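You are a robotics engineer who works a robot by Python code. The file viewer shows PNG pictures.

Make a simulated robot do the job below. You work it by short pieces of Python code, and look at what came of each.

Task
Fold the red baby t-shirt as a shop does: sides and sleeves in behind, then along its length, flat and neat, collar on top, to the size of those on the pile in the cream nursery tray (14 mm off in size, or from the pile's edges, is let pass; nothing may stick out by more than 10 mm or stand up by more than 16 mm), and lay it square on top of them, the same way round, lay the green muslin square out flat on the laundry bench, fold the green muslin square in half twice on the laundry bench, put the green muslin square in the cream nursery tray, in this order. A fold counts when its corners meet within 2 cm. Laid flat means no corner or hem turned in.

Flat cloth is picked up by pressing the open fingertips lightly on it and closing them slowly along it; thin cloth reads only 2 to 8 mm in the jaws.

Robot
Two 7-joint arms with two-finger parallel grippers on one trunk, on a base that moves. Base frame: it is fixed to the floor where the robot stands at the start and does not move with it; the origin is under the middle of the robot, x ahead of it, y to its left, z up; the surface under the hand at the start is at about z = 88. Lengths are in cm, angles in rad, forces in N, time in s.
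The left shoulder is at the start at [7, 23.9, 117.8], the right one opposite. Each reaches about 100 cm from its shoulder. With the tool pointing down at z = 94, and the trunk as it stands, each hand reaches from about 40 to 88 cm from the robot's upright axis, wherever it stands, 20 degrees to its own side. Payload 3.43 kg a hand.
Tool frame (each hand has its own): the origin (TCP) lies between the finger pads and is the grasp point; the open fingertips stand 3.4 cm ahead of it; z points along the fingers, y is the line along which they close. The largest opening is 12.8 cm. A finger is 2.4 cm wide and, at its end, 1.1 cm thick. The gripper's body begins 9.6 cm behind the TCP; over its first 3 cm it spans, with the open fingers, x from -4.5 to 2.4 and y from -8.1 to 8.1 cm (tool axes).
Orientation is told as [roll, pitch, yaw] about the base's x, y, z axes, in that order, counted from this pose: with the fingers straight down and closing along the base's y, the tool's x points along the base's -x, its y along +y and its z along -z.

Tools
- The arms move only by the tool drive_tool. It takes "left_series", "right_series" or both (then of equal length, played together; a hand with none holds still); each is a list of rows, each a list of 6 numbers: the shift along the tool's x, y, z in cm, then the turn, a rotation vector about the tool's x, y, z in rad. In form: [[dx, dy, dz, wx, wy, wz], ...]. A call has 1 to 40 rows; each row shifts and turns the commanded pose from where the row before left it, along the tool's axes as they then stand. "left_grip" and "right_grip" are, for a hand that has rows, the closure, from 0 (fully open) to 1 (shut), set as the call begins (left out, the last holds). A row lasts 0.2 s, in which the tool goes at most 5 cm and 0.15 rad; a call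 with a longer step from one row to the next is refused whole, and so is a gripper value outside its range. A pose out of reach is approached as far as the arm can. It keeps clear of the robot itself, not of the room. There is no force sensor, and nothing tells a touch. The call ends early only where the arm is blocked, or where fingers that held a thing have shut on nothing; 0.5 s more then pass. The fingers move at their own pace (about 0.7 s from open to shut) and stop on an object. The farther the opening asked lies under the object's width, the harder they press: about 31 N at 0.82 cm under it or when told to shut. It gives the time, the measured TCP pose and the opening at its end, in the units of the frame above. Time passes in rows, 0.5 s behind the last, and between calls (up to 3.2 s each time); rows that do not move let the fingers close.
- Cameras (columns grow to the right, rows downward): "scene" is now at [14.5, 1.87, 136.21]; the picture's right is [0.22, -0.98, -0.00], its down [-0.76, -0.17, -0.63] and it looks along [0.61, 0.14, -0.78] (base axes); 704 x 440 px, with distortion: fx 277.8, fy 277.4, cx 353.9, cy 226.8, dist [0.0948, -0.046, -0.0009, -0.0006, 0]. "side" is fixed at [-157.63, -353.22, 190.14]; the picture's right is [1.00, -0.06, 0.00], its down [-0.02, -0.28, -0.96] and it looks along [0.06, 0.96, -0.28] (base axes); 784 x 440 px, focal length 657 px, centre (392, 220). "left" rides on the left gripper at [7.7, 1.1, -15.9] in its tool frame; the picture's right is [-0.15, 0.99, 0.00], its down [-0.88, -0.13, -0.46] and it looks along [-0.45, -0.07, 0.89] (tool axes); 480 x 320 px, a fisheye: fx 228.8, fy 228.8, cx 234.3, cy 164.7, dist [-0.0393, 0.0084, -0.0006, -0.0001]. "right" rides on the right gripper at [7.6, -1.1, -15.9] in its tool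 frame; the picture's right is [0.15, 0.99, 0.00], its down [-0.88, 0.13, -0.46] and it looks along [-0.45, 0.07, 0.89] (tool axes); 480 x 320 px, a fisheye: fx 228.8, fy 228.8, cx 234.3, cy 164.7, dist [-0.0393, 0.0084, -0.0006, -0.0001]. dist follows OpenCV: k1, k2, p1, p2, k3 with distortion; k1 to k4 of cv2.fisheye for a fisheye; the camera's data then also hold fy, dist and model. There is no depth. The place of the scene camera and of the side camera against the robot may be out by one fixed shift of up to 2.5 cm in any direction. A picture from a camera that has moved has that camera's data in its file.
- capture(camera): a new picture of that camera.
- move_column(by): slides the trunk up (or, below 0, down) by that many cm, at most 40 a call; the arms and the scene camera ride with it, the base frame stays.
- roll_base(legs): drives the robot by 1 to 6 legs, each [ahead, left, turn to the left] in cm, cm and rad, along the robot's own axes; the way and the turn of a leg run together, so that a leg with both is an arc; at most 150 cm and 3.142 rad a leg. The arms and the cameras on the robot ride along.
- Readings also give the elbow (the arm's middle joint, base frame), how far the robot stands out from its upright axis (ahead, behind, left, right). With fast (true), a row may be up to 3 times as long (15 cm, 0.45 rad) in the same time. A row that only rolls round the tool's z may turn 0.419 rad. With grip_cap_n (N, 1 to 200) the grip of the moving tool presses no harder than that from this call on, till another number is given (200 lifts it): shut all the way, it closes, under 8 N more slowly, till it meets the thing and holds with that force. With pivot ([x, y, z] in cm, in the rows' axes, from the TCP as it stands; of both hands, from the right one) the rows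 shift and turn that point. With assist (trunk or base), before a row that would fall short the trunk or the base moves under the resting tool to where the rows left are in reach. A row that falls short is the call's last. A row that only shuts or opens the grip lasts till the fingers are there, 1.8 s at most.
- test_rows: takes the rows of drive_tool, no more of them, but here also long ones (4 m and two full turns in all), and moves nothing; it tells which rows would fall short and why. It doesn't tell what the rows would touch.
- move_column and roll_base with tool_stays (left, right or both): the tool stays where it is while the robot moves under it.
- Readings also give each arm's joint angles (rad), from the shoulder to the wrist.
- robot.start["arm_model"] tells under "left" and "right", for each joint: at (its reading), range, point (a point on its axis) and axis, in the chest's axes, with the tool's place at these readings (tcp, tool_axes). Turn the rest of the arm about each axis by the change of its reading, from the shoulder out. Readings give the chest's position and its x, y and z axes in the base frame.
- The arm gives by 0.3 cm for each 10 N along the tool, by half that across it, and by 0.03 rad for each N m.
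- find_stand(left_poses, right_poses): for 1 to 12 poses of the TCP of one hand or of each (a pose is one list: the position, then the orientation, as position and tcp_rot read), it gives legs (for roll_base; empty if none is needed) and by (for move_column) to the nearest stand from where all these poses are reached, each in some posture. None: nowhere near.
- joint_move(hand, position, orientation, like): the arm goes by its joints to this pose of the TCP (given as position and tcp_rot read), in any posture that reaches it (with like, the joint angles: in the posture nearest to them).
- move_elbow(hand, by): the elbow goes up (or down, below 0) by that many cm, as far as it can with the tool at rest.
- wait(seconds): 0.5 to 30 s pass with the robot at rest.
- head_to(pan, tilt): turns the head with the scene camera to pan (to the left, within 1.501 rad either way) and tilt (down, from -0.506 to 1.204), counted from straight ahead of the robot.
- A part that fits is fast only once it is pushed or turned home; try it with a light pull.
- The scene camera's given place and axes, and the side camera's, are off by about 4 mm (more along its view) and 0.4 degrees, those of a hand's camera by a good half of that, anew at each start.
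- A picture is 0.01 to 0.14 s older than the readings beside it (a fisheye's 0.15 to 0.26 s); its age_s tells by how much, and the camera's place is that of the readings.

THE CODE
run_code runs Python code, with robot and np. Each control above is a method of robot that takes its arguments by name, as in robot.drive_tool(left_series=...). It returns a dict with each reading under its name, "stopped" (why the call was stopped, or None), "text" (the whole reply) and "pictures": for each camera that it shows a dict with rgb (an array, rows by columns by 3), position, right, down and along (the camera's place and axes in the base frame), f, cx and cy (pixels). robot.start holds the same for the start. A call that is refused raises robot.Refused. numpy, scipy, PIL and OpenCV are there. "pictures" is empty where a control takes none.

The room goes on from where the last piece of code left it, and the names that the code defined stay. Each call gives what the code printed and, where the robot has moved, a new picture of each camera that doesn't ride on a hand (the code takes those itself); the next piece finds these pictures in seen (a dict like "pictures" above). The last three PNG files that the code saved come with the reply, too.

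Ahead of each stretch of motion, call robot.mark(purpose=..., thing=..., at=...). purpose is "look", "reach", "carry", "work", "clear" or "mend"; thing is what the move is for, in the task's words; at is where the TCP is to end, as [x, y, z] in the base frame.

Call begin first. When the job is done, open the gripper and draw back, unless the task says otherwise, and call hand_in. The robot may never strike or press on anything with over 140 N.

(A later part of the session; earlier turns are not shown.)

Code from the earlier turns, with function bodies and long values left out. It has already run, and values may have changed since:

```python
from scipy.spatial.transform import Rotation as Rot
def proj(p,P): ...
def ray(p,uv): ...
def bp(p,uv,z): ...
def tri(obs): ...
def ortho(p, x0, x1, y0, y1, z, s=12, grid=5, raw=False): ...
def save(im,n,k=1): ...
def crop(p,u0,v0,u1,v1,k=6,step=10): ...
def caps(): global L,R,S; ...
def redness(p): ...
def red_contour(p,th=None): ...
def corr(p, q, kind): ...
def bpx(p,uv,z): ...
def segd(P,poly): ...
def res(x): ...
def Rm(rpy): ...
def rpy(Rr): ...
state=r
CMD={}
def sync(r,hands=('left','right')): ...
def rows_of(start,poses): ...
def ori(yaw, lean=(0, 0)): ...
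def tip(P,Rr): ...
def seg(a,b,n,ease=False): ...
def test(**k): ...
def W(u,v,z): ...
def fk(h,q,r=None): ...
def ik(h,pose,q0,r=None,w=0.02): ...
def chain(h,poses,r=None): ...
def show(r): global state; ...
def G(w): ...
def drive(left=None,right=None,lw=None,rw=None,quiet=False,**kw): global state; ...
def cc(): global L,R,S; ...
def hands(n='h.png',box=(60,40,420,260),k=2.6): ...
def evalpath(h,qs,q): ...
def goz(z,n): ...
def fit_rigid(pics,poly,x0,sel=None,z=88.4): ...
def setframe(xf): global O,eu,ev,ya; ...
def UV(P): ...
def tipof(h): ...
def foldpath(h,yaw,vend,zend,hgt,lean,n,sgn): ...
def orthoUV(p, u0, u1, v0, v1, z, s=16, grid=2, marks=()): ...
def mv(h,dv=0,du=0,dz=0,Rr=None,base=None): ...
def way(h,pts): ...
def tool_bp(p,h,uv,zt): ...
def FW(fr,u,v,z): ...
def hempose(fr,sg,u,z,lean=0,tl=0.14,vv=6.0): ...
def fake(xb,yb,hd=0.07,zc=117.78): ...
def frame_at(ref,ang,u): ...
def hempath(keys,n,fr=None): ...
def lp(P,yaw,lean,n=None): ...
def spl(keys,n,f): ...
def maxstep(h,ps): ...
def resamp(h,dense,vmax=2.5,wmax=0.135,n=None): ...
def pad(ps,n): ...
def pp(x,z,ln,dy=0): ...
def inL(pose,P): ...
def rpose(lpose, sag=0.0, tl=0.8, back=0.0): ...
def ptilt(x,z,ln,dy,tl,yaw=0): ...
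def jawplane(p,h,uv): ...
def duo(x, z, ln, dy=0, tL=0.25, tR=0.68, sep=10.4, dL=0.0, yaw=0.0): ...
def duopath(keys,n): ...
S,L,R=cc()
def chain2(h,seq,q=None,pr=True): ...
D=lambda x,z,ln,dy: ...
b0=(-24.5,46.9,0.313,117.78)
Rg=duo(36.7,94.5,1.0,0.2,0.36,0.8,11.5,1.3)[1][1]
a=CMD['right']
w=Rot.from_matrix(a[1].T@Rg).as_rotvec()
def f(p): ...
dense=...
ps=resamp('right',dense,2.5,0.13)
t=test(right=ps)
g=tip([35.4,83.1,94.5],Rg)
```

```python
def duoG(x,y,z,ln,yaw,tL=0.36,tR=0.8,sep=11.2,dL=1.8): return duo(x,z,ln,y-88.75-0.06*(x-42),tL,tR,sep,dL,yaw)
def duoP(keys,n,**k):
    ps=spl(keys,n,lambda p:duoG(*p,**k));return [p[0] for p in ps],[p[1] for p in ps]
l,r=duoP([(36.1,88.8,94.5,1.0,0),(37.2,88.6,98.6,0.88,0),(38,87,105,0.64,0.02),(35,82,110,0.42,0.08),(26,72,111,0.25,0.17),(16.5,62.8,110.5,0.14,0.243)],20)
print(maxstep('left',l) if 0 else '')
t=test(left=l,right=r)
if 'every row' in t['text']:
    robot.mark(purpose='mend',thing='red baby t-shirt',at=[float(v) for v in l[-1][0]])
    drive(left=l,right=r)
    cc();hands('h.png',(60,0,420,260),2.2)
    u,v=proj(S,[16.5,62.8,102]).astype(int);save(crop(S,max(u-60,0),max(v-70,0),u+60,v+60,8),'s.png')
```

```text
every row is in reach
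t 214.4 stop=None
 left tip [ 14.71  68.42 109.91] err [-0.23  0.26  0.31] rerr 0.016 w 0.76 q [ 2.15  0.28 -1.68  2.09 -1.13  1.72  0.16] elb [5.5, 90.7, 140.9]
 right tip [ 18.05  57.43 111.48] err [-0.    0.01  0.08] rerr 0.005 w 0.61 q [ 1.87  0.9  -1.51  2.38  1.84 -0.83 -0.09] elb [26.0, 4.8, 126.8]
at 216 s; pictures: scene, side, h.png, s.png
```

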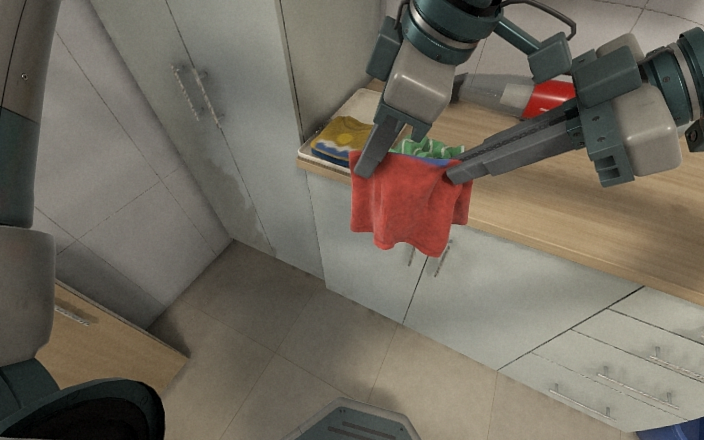

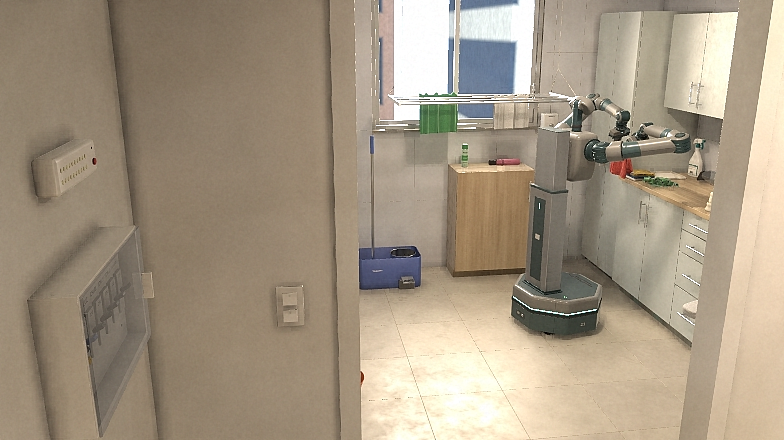

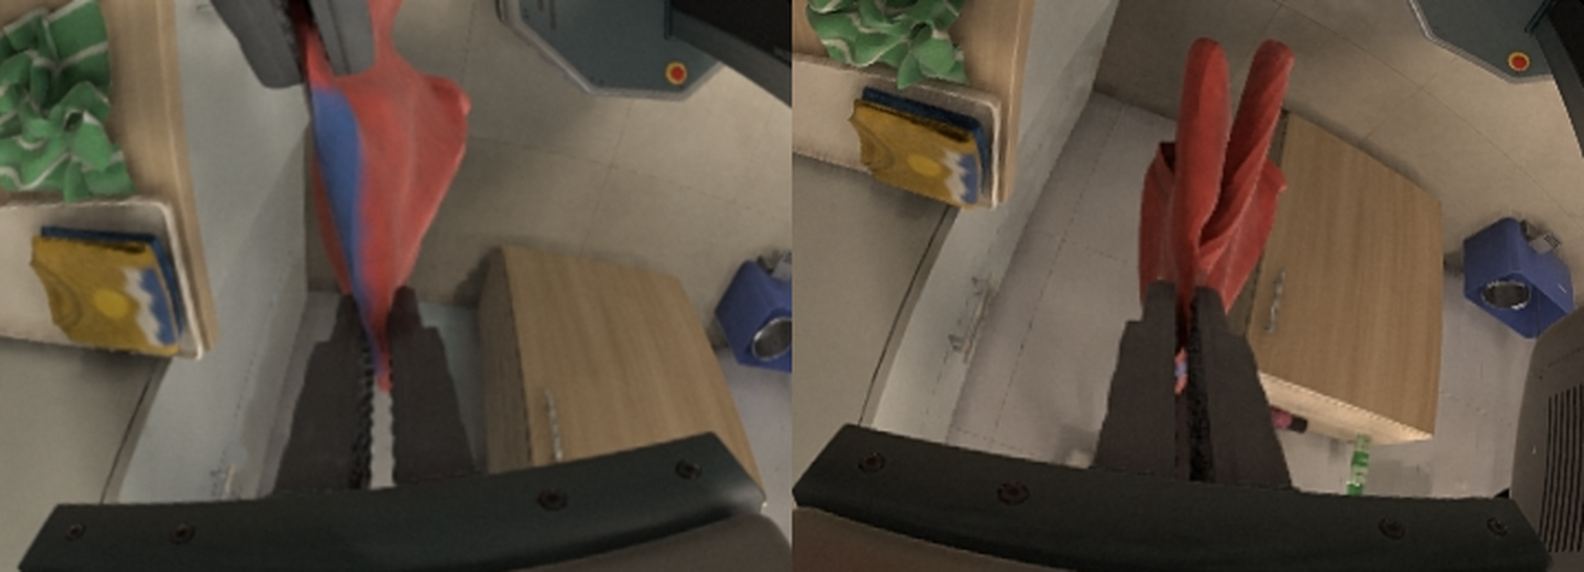

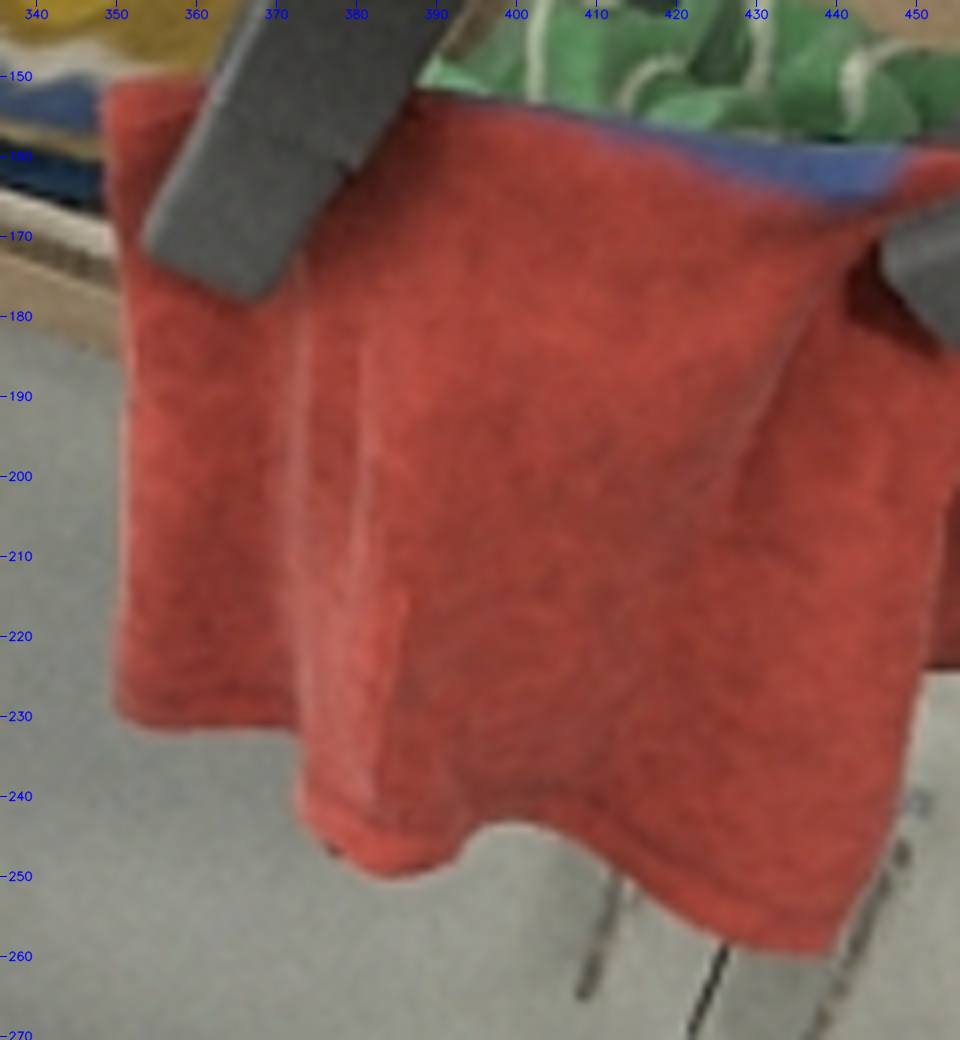

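```python
PILE=dict(S=S,L=L,R=R)
def goto(x,y,hd,**kw):
    x0,y0,h0=state['robot x, y, heading'];d=np.array([x-x0,y-y0]);c,s=np.cos(h0),np.sin(h0);d=np.array([c*d[0]+s*d[1],-s*d[0]+c*d[1]]);th=hd-h0
    if abs(th)>1e-4:
        V=np.array([[np.sin(th),-(1-np.cos(th))],[1-np.cos(th),np.sin(th)]])/th;d=np.linalg.solve(V,d)
    r=robot.roll_base(legs=[[float(d[0]),float(d[1]),float(th)]],**kw);sync(r);show(r);print(r['robot x, y, heading']);return r
robot.mark(purpose='mend',thing='red baby t-shirt',at=[34,47,113])
goto(-10,36,0.07)
cc()
save(np.hstack([ortho(PILE['L'],28,58,74,102,92.3,24),ortho(PILE['R'],28,58,74,102,92.3,24)]),'a3.png')
```

```text
t 217.6 stop=None
 left tip [ 33.84  48.03 109.87] err [0. 0. 0.] rerr 0.000 w 0.76 q [ 2.15  0.28 -1.68  2.09 -1.13  1.72  0.16] elb [30.2, 72.0, 140.9]
 right tip [ 34.43  36.56 111.44] err [0. 0. 0.] rerr 0.000 w 0.61 q [ 1.87  0.9  -1.51  2.38  1.84 -0.83 -0.09] elb [29.3, -16.3, 126.8]
[-9.84, 36.36, 0.078]
at 219 s; pictures: scene, side, a3.png
```

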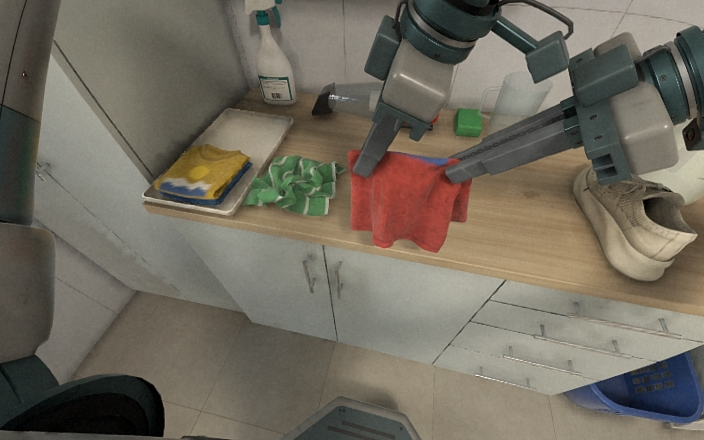

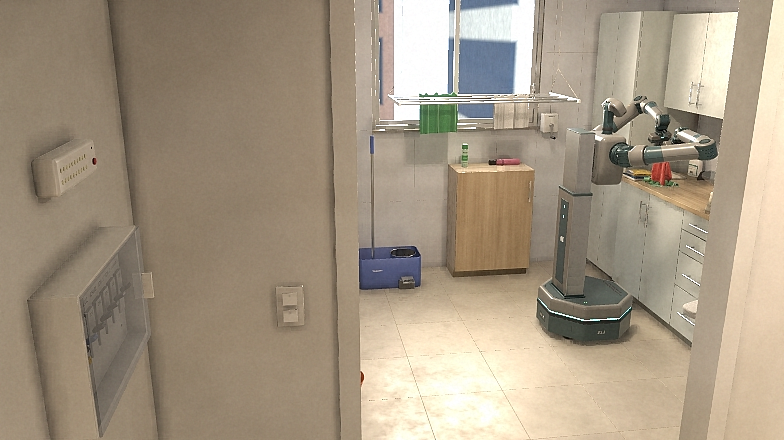

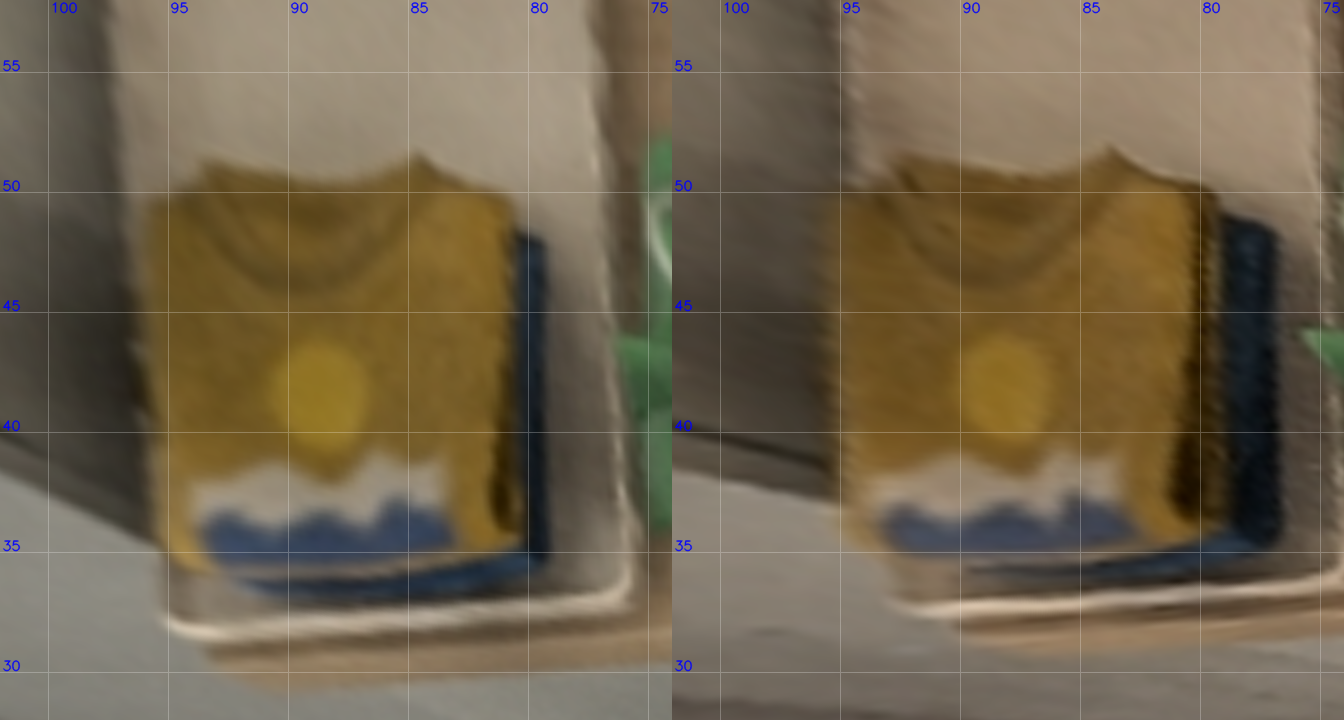

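```python
l,r=duoP([(34.1,42.3,110.7,0.14,0.008),(33.7,42,104,0.1,0),(37,41.7,99.5,0.0,0),(42.5,41.7,95.6,-0.12,0),(48.5,41.9,92.6,-0.22,0),(53.3,42.2,91.0,-0.3,0)],18)
t=test(left=l,right=r)
if 'every row' in t['text']:
    robot.mark(purpose='mend',thing='red baby t-shirt',at=[float(v) for v in l[-1][0]])
    drive(left=l,right=r)
    cc();hands('h.png',(60,0,420,260),2.2)
    save(np.hstack([ortho(p,30,62,28,56,88.8,18) for p in (S,L,R)]),'o.png')
```

```text
every row is in reach
t 224.4 stop=None
 left tip [52.59 47.91 90.14] err [-0.1   0.14 -0.  ] rerr 0.005 w 0.76 q [ 1.69  0.06 -1.9   1.14 -1.28  1.79 -0.61] elb [38.3, 63.8, 121.9]
 right tip [53.81 36.74 91.87] err [-0.1   0.12  0.02] rerr 0.004 w 0.60 q [ 1.43  0.64 -1.54  1.48  2.22 -1.1  -0.8 ] elb [36.9, -6.9, 112.8]
at 224 s; pictures: scene, side, h.png, o.png
```

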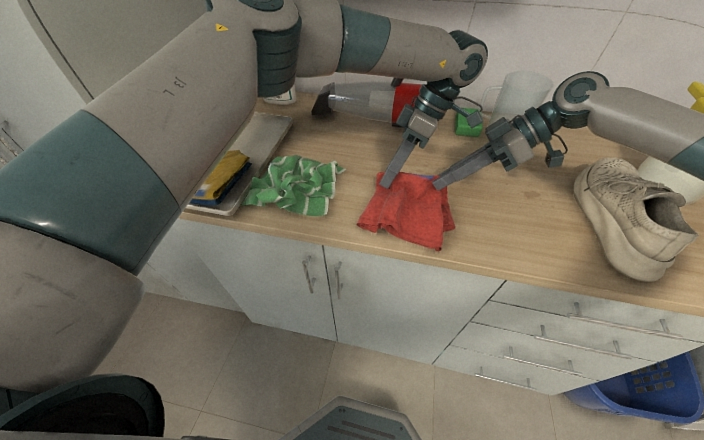

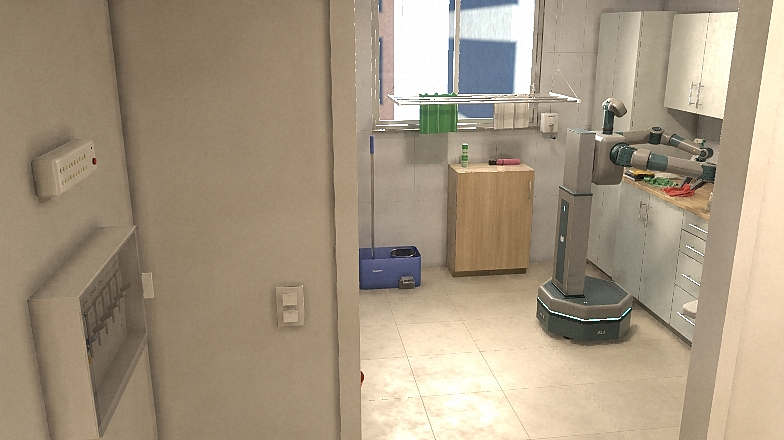

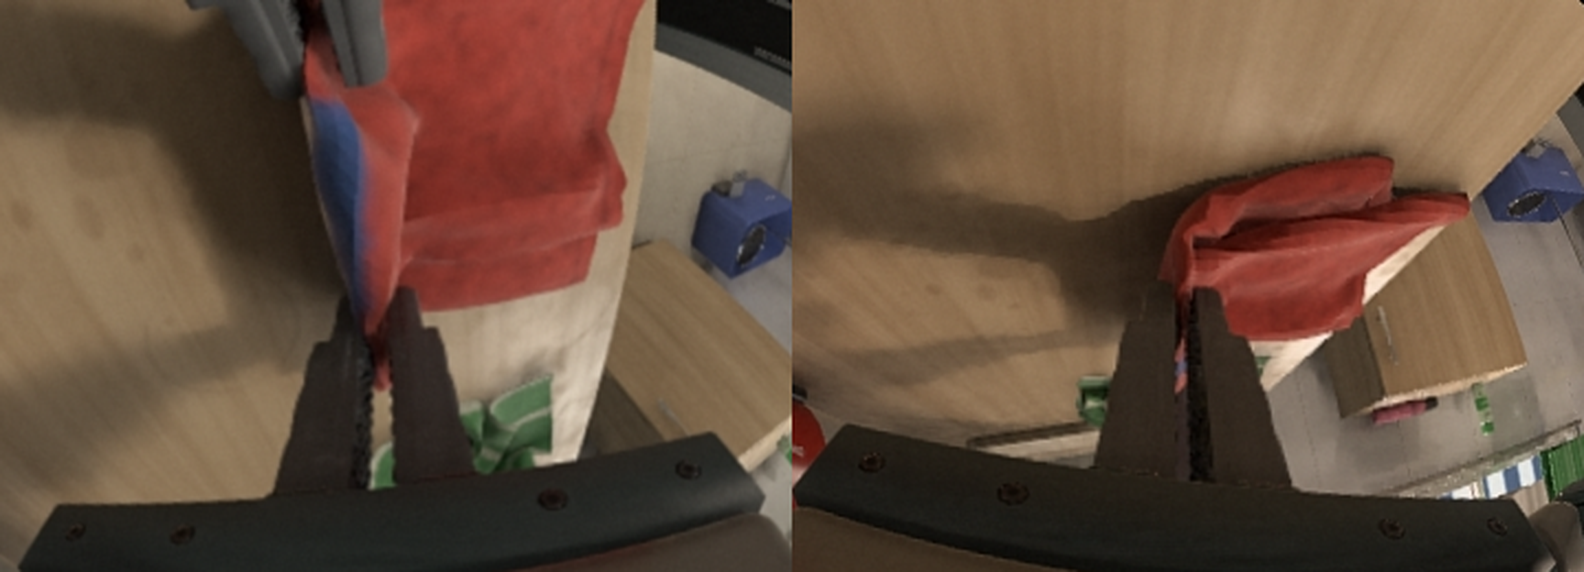

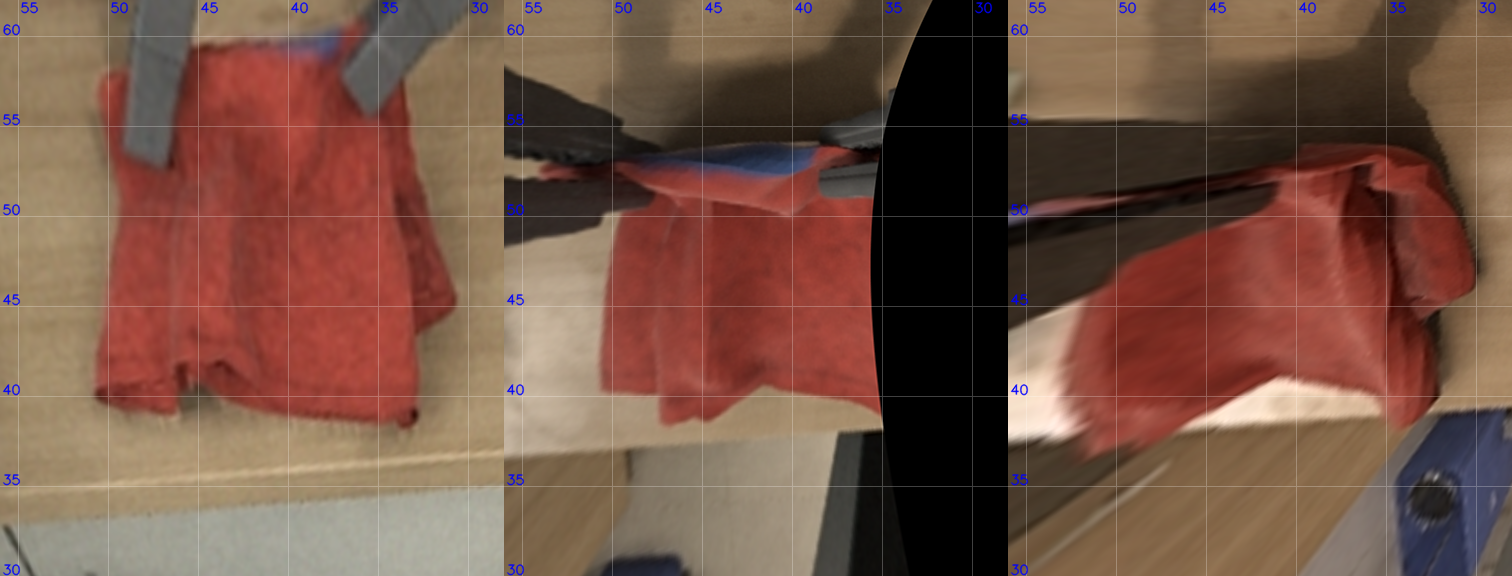

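```python
yB=0.07+np.pi/2
def HP(x,y,z,ln=0,tl=0,yaw=0.07):
    # hand with camera on the -y side, closing along heading yaw; ln>0 leans toward robot; tl>0 tilts body toward +y
    B=ori(yaw+np.pi/2,(-ln*np.cos(yaw),-ln*np.sin(yaw)))
    return tip([x,y,z],B@Rot.from_rotvec([0,tl,0]).as_matrix())
print(np.round(HP(0,0,0,0,0.14)[1],2))
robot.mark(purpose='mend',thing='red baby t-shirt',at=[41,49.3,98])
drive(left=[CMD['left']]*2,right=[CMD['right']]*2,lw=2.6,rw=2.6,quiet=True)
l=way('left',[(HP(53.6,48.0,94.5,-0.22,-0.27),2),(HP(49,48.8,97.5,-0.1,-0.02),3),(HP(41.5,49.3,95.5,0,0.14),3)])
r=way('right',[(HP(54.6,35.8,95.5,-0.22,-0.68),2),(HP(49.5,35.0,98,-0.1,-0.38),3),(HP(40.5,34.6,95.5,0,-0.14),3)])
t=test(left=l,right=r)
if 'every row' in t['text']:
    drive(left=l,right=r)
    cc();hands('h.png',(60,0,420,260),2.2)
    save(np.hstack([ortho(p,30,62,28,56,88.6,18) for p in (S,L,R)]),'o.png')
```

```text
[[ 0.07 -1.    0.01]
 [-0.99 -0.07 -0.14]
 [ 0.14  0.   -0.99]]
every row is in reach
t 227.7 stop=None
 left tip [41.45 49.5  95.5 ] err [-0.05  0.21  0.  ] rerr 0.004 w 2.56 q [ 1.8   0.6  -1.73  2.05 -1.4   1.32 -0.16] elb [30.1, 85.2, 125.8]
 right tip [40.48 34.74 95.51] err [-0.03  0.14  0.01] rerr 0.004 w 2.59 q [ 1.88  0.51 -1.83  2.09  1.76 -1.22 -0.04] elb [37.9, -2.1, 129.1]
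at 228 s; pictures: scene, side, h.png, o.png
```

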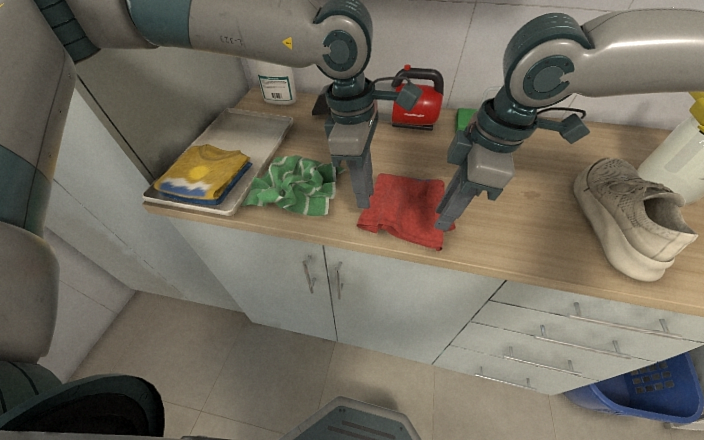

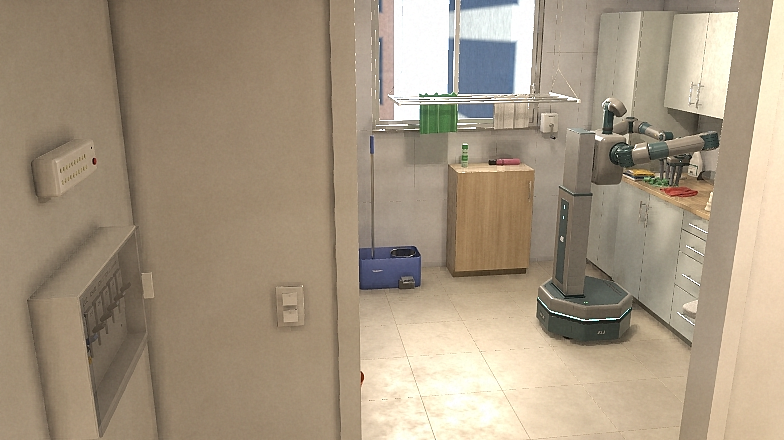

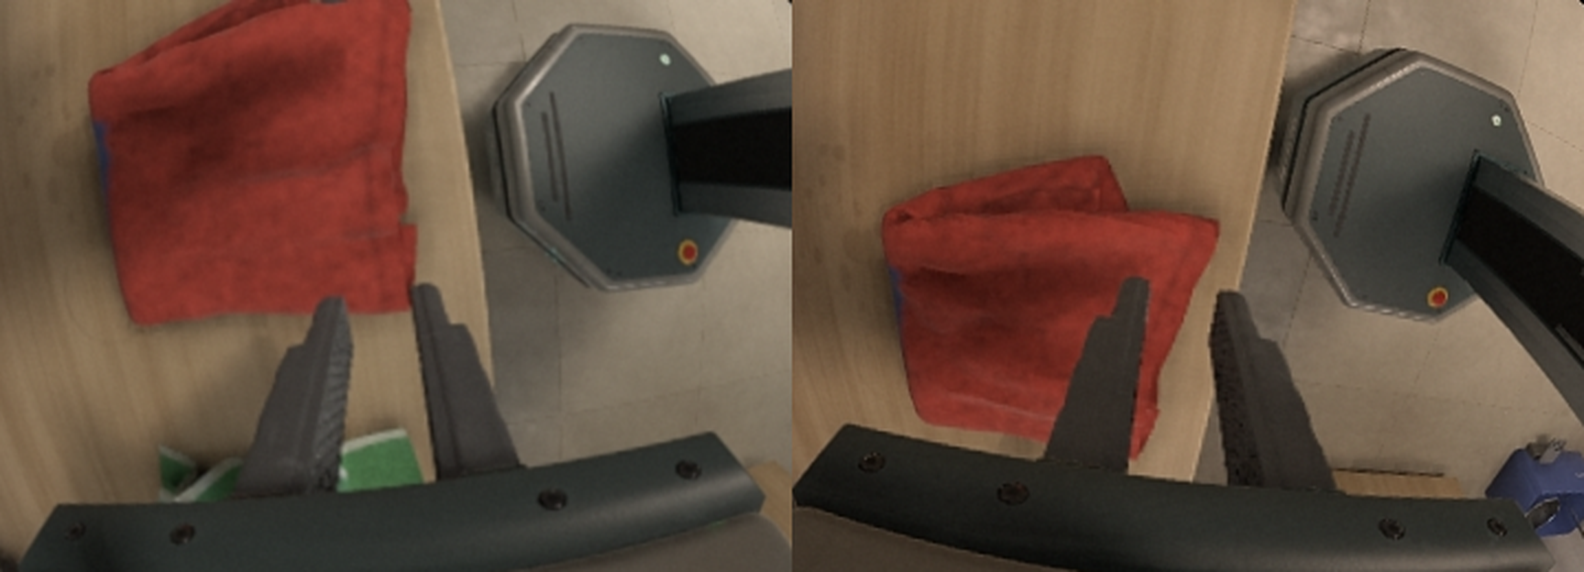

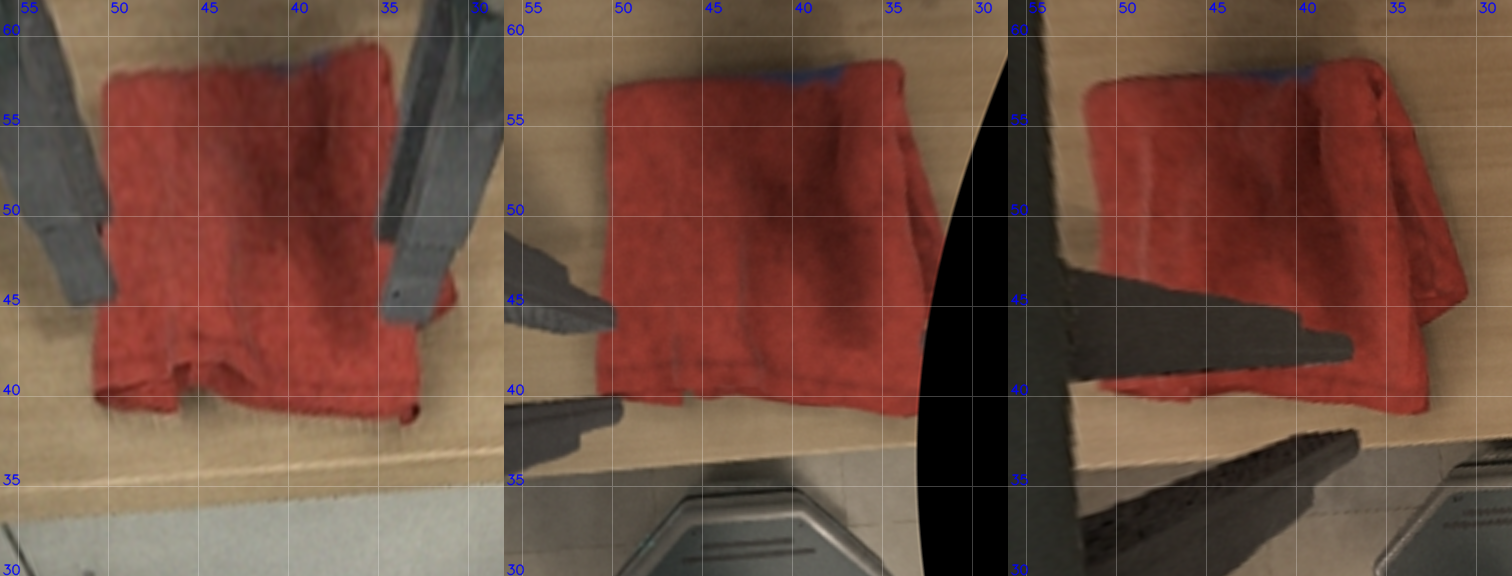

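```python
gl=HP(42.0,49.2,88.3,0,0.14,0.03);gr=HP(41.15,34.2,88.3,0,-0.14,0.0)
l=way('left',[(HP(42.0,49.2,90.2,0,0.14,0.03),2),(gl,2)]);r=way('right',[(HP(41.15,34.2,90.2,0,-0.14,0),2),(gr,2)])
robot.mark(purpose='mend',thing='red baby t-shirt',at=[float(v) for v in gl[0]])
drive(left=l,right=r,lw=3.4,rw=3.4)
drive(left=[gl]*9,right=[gr]*9,lw=0,rw=0,grip_cap_n=7)
cc();hands('h.png',(60,0,420,260),2.2)
save(np.hstack([ortho(p,30,62,28,56,88.6,18) for p in (S,L,R)]),'o.png')
```

```text
t 229.0 stop=None
 left tip [41.87 49.41 88.53] err [-0.14  0.23  0.22] rerr 0.008 w 3.38 q [ 1.68  0.59 -1.79  2.04 -1.53  1.25 -0.18] elb [31.0, 84.9, 121.4]
 right tip [41.01 34.38 88.52] err [-0.14  0.19  0.22] rerr 0.004 w 3.39 q [ 1.78  0.5  -1.91  2.08  1.61 -1.14  0.06] elb [39.0, -1.7, 125.2]
t 232.7 stop=None
 left tip [41.91 49.43 88.49] err [-0.11  0.24  0.19] rerr 0.005 w 0.43 q [ 1.68  0.59 -1.78  2.04 -1.54  1.25 -0.19] elb [31.0, 84.9, 121.3]
 right tip [41.09 34.39 88.51] err [-0.06  0.21  0.21] rerr 0.007 w 0.46 q [ 1.78  0.5  -1.91  2.08  1.61 -1.14  0.06] elb [39.0, -1.6, 125.1]
at 233 s; pictures: scene, side, h.png, o.png
```

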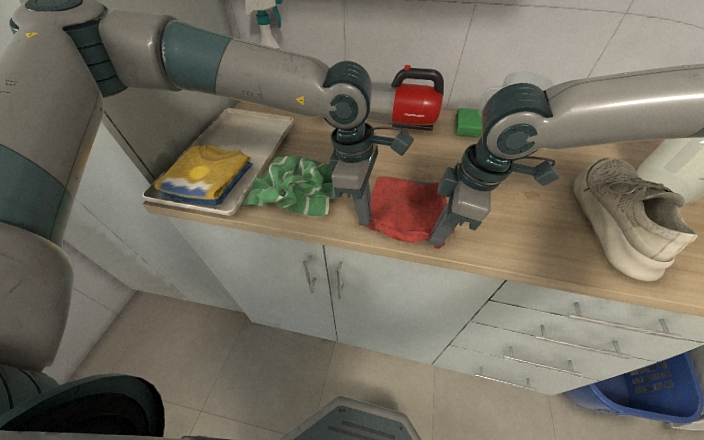

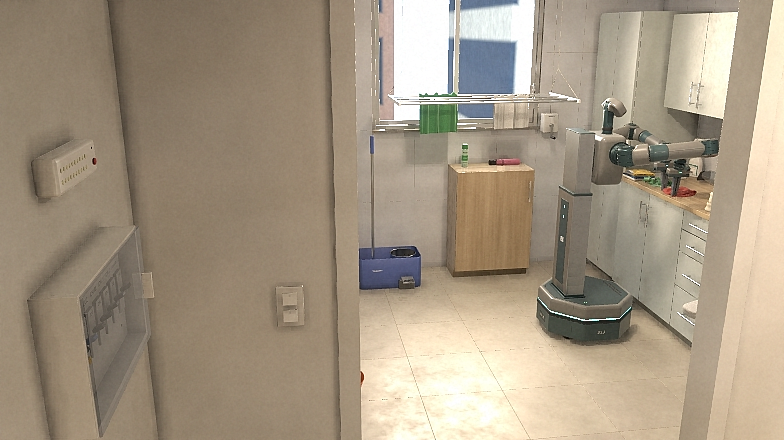

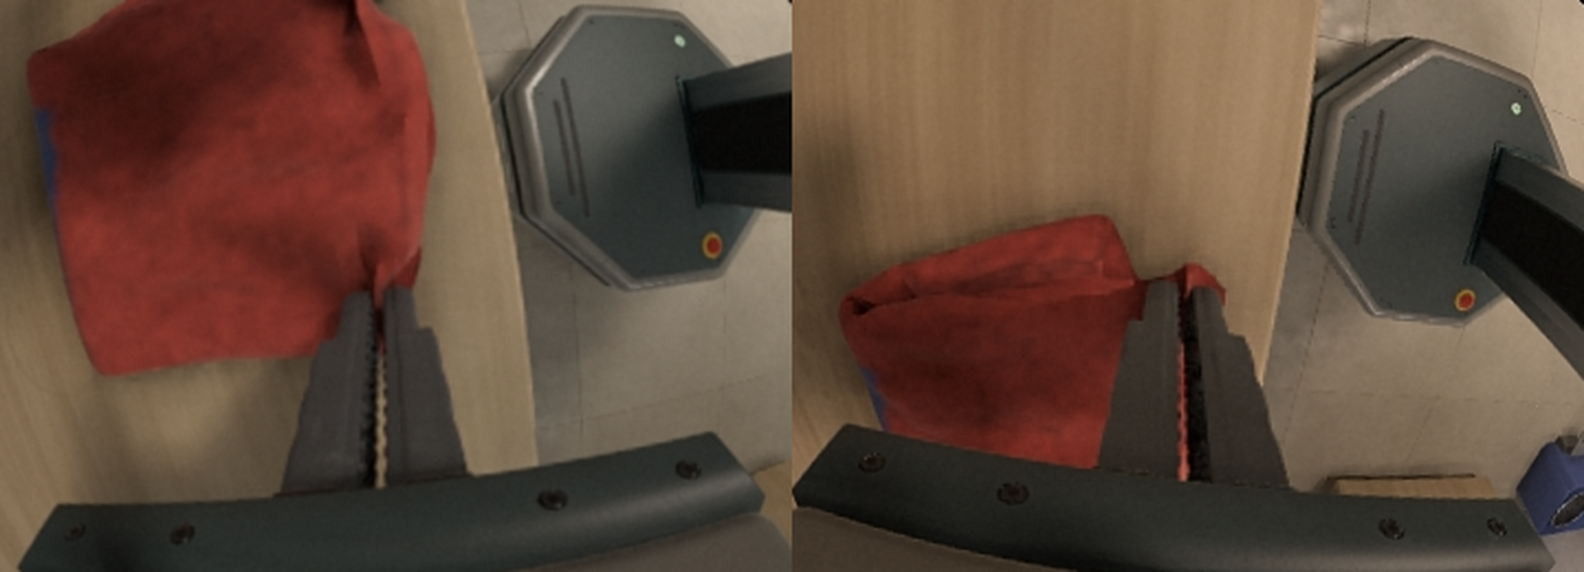

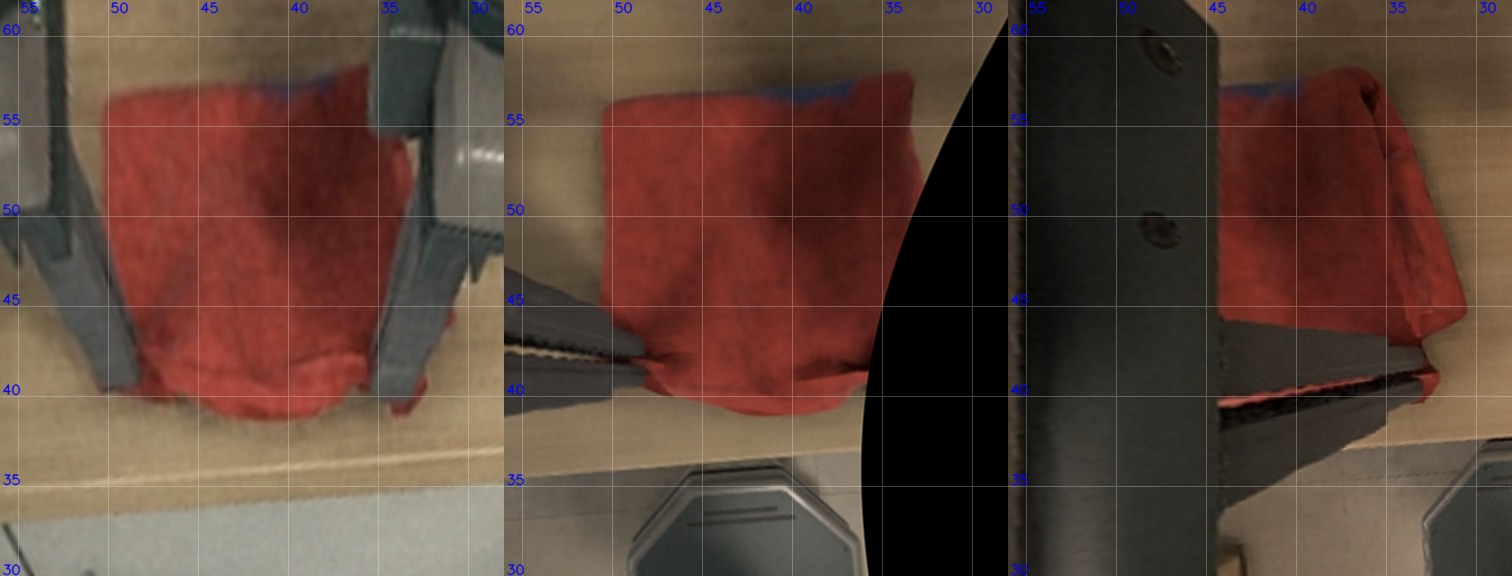

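```python
l=way('left',[(HP(41.2,49.3,88.9,0.03,0.14,0.01),1),(HP(35.0,50.2,89.0,0.2,0.14,-0.15),5)])
r=way('right',[(HP(40.1,34.3,88.9,0.03,-0.14,-0.02),1),(HP(31.5,35.6,89.0,0.2,-0.14,-0.18),5)])
t=test(left=l,right=r)
if 'every row' in t['text']:
    drive(left=l,right=r,lw=0,rw=0,grip_cap_n=12)
    cc();hands('h.png',(60,0,420,260),2.2)
    save(np.hstack([ortho(p,26,58,28,56,88.6,18) for p in (S,L,R)]),'o.png')
```

```text
every row is in reach
t 235.4 stop=None
 left tip [34.91 50.45 89.07] err [-0.09  0.27  0.07] rerr 0.006 w 0.40 q [ 1.7   0.69 -1.82  2.4  -1.83  1.23 -0.05] elb [28.5, 88.2, 121.8]
 right tip [31.39 35.69 89.01] err [-0.11  0.11  0.01] rerr 0.005 w 0.40 q [ 1.81  0.34 -1.91  2.47  1.26 -1.29  0.85] elb [40.6, 5.1, 126.6]
at 235 s; pictures: scene, side, h.png, o.png
```

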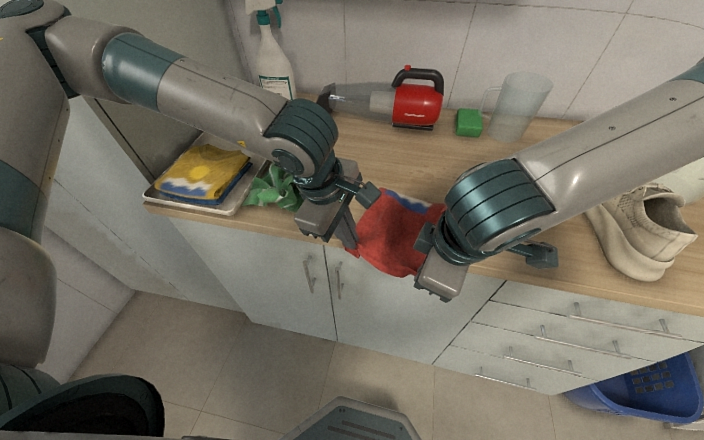

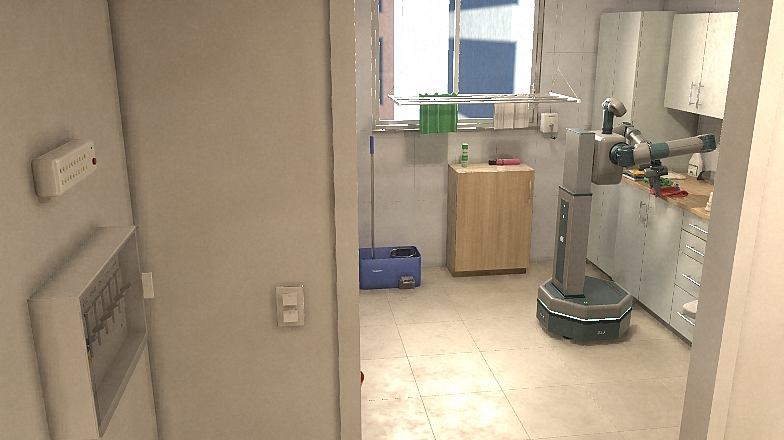

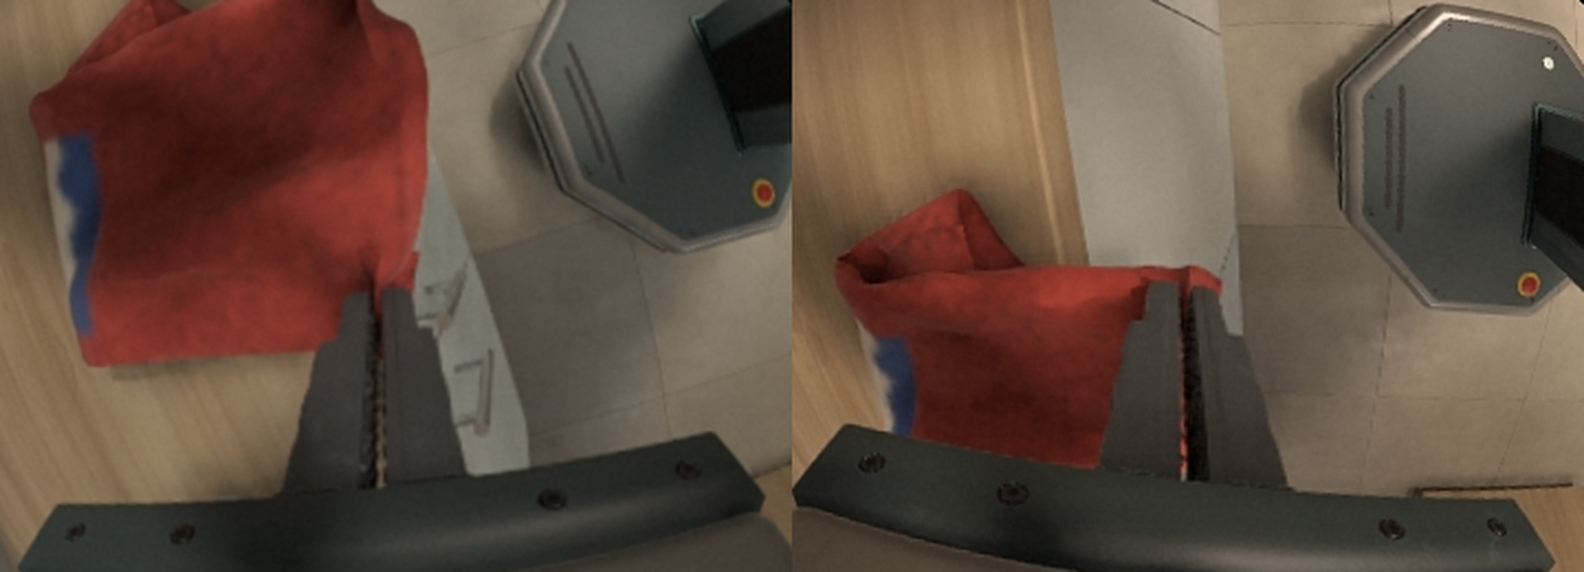

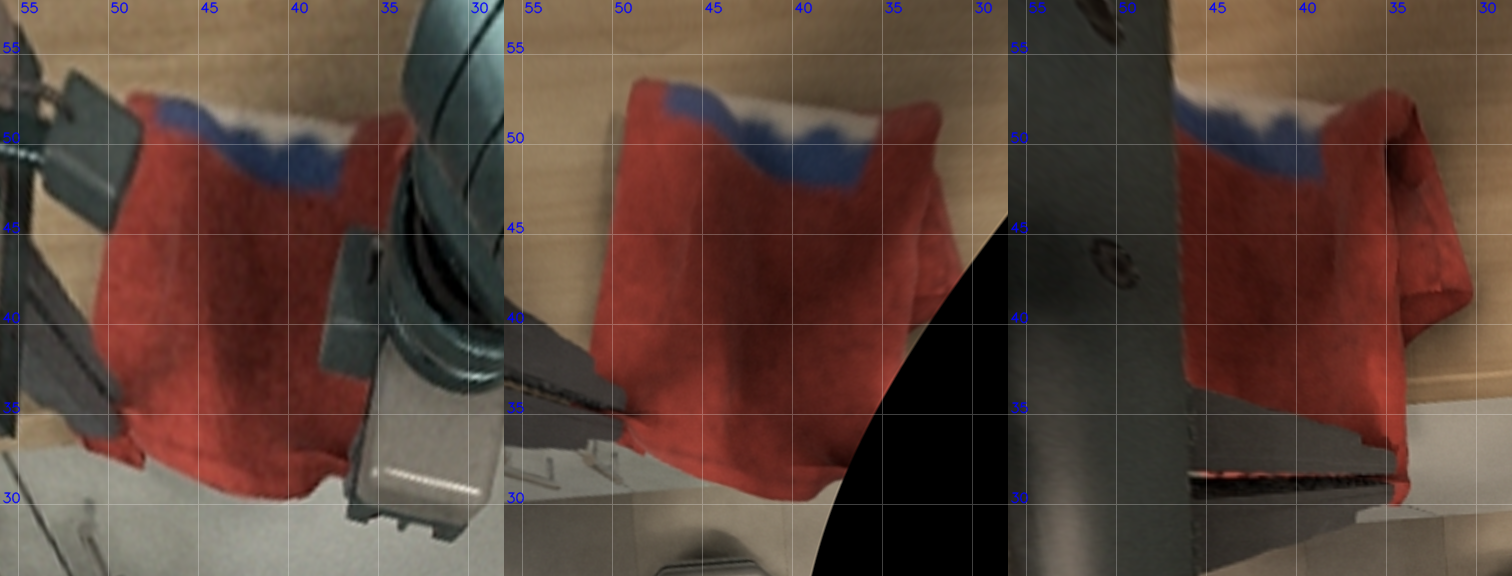

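```python
print('button',tri([(PILE['S'],(558,62)),(S,(407,67))]))
print('handle right',tri([(PILE['S'],(590,72)),(S,(440,76))]))
print('logo',tri([(PILE['S'],(552,110)),(S,(414,117))]))
print(bp(S,[(395,128),(432,129),(312,114)],88))
hd=0.2;e=np.array([np.cos(hd),np.sin(hd)]);n=np.array([-e[1],e[0]]);m=np.array([39.6,38.2])+29.2*e
EL=m+7.9*n;ER=m-7.9*n;print(EL,ER)
def arc(p0,p1,z0,z1,H,ln0,ln1,tl,y0,y1,N):
    o=[]
    for i in range(1,N+1):
        t=i/N;th=np.pi*t;s=(1-np.cos(th))/2;p=np.array(p0)*(1-s)+np.array(p1)*s
        o.append(HP(p[0],p[1],z0+(z1-z0)*t+H*np.sin(th),ln0+(ln1-ln0)*t,tl,y0+(y1-y0)*s))
    return o
l=arc((35,50.2),EL,89,90.0,13.5,0.2,-0.15,0.14,-0.15,hd,18);r=arc((31.5,35.6),ER,89,90.0,14,0.2,-0.15,-0.14,-0.18,hd,18)
t=test(left=l,right=r)
```

```text
button (array([ 78.98,  49.79, 104.52]), [array([ 0. , -0.4]), array([0.1, 0.4])])
handle right (array([ 83.1 ,  41.71, 102.02]), [array([-0. ,  1.1]), array([-0.2, -1. ])])
logo (array([74.28, 45.6 , 95.23]), [array([0.1, 0.9]), array([-0.3, -0.9])])
[[79.07 50.72 88.  ]
 [81.62 40.21 88.  ]
 [78.67 77.07 88.  ]]
[66.648 51.744] [69.787 36.259]
right hand would fall short: row 18 (row 18: the arm is stretched; short by 2.3 cm and 0.017 rad; no clear posture reaches the last pose from here; it does with the base 10.0 cm ahead and 0.0 to the left; it does with the tool turned by [0.087, -0.506, -0.07] rad about the base axes; with assist the robot looks for a place from which the rows are in reach)
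at 235 s; pictures: scene, side
```

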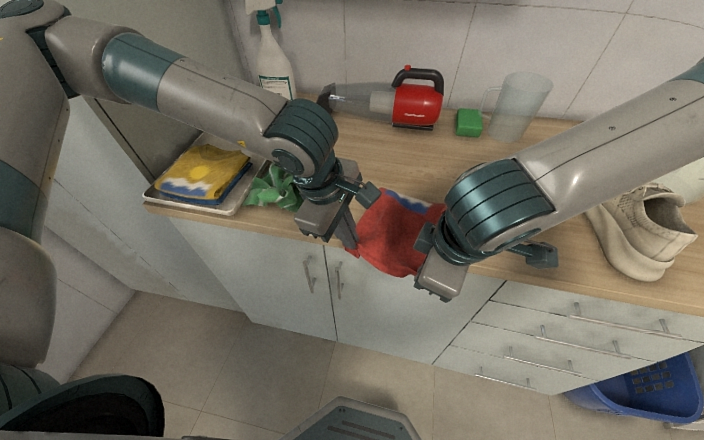

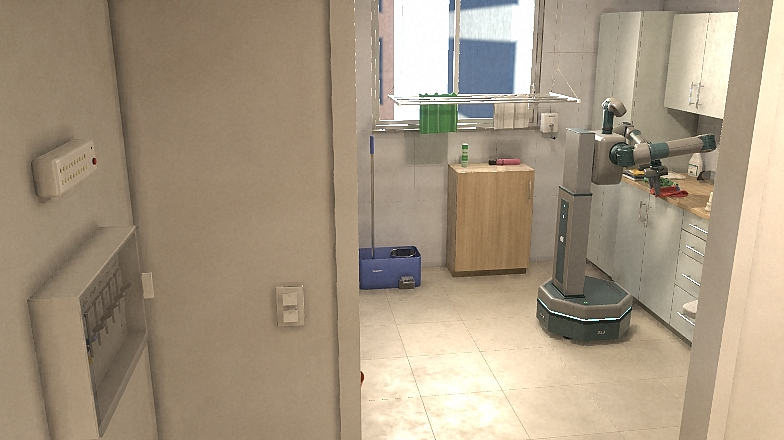

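```python
l=arc((35,50.2),EL,89,89.8,13.5,0.2,0.0,0.14,-0.15,hd,18);r=arc((31.5,35.6),ER,89,89.8,14,0.2,0.03,-0.14,-0.18,hd,18)
t=test(left=l,right=r)
if 'every row' in t['text']:
    robot.mark(purpose='mend',thing='red baby t-shirt',at=[float(v) for v in l[-1][0]])
    drive(left=l,right=r)
    cc();hands('h.png',(60,0,420,260),2.2)
    save(np.hstack([ortho(p,32,78,24,60,88.6,14) for p in (S,L,R)]),'o.png')
```

```text
every row is in reach
t 239.5 stop=None
 left tip [66.5  52.02 89.81] err [-0.16  0.29  0.  ] rerr 0.007 w 0.39 q [ 1.63  0.3  -1.74  1.05 -1.36  1.36 -0.72] elb [36.5, 73.8, 119.8]
 right tip [69.76 36.4  89.87] err [-0.04  0.14  0.06] rerr 0.005 w 0.40 q [ 1.63  0.18 -1.76  0.86  1.83 -1.37 -1.04] elb [42.2, 12.0, 119.8]
at 240 s; pictures: scene, side, h.png, o.png
```

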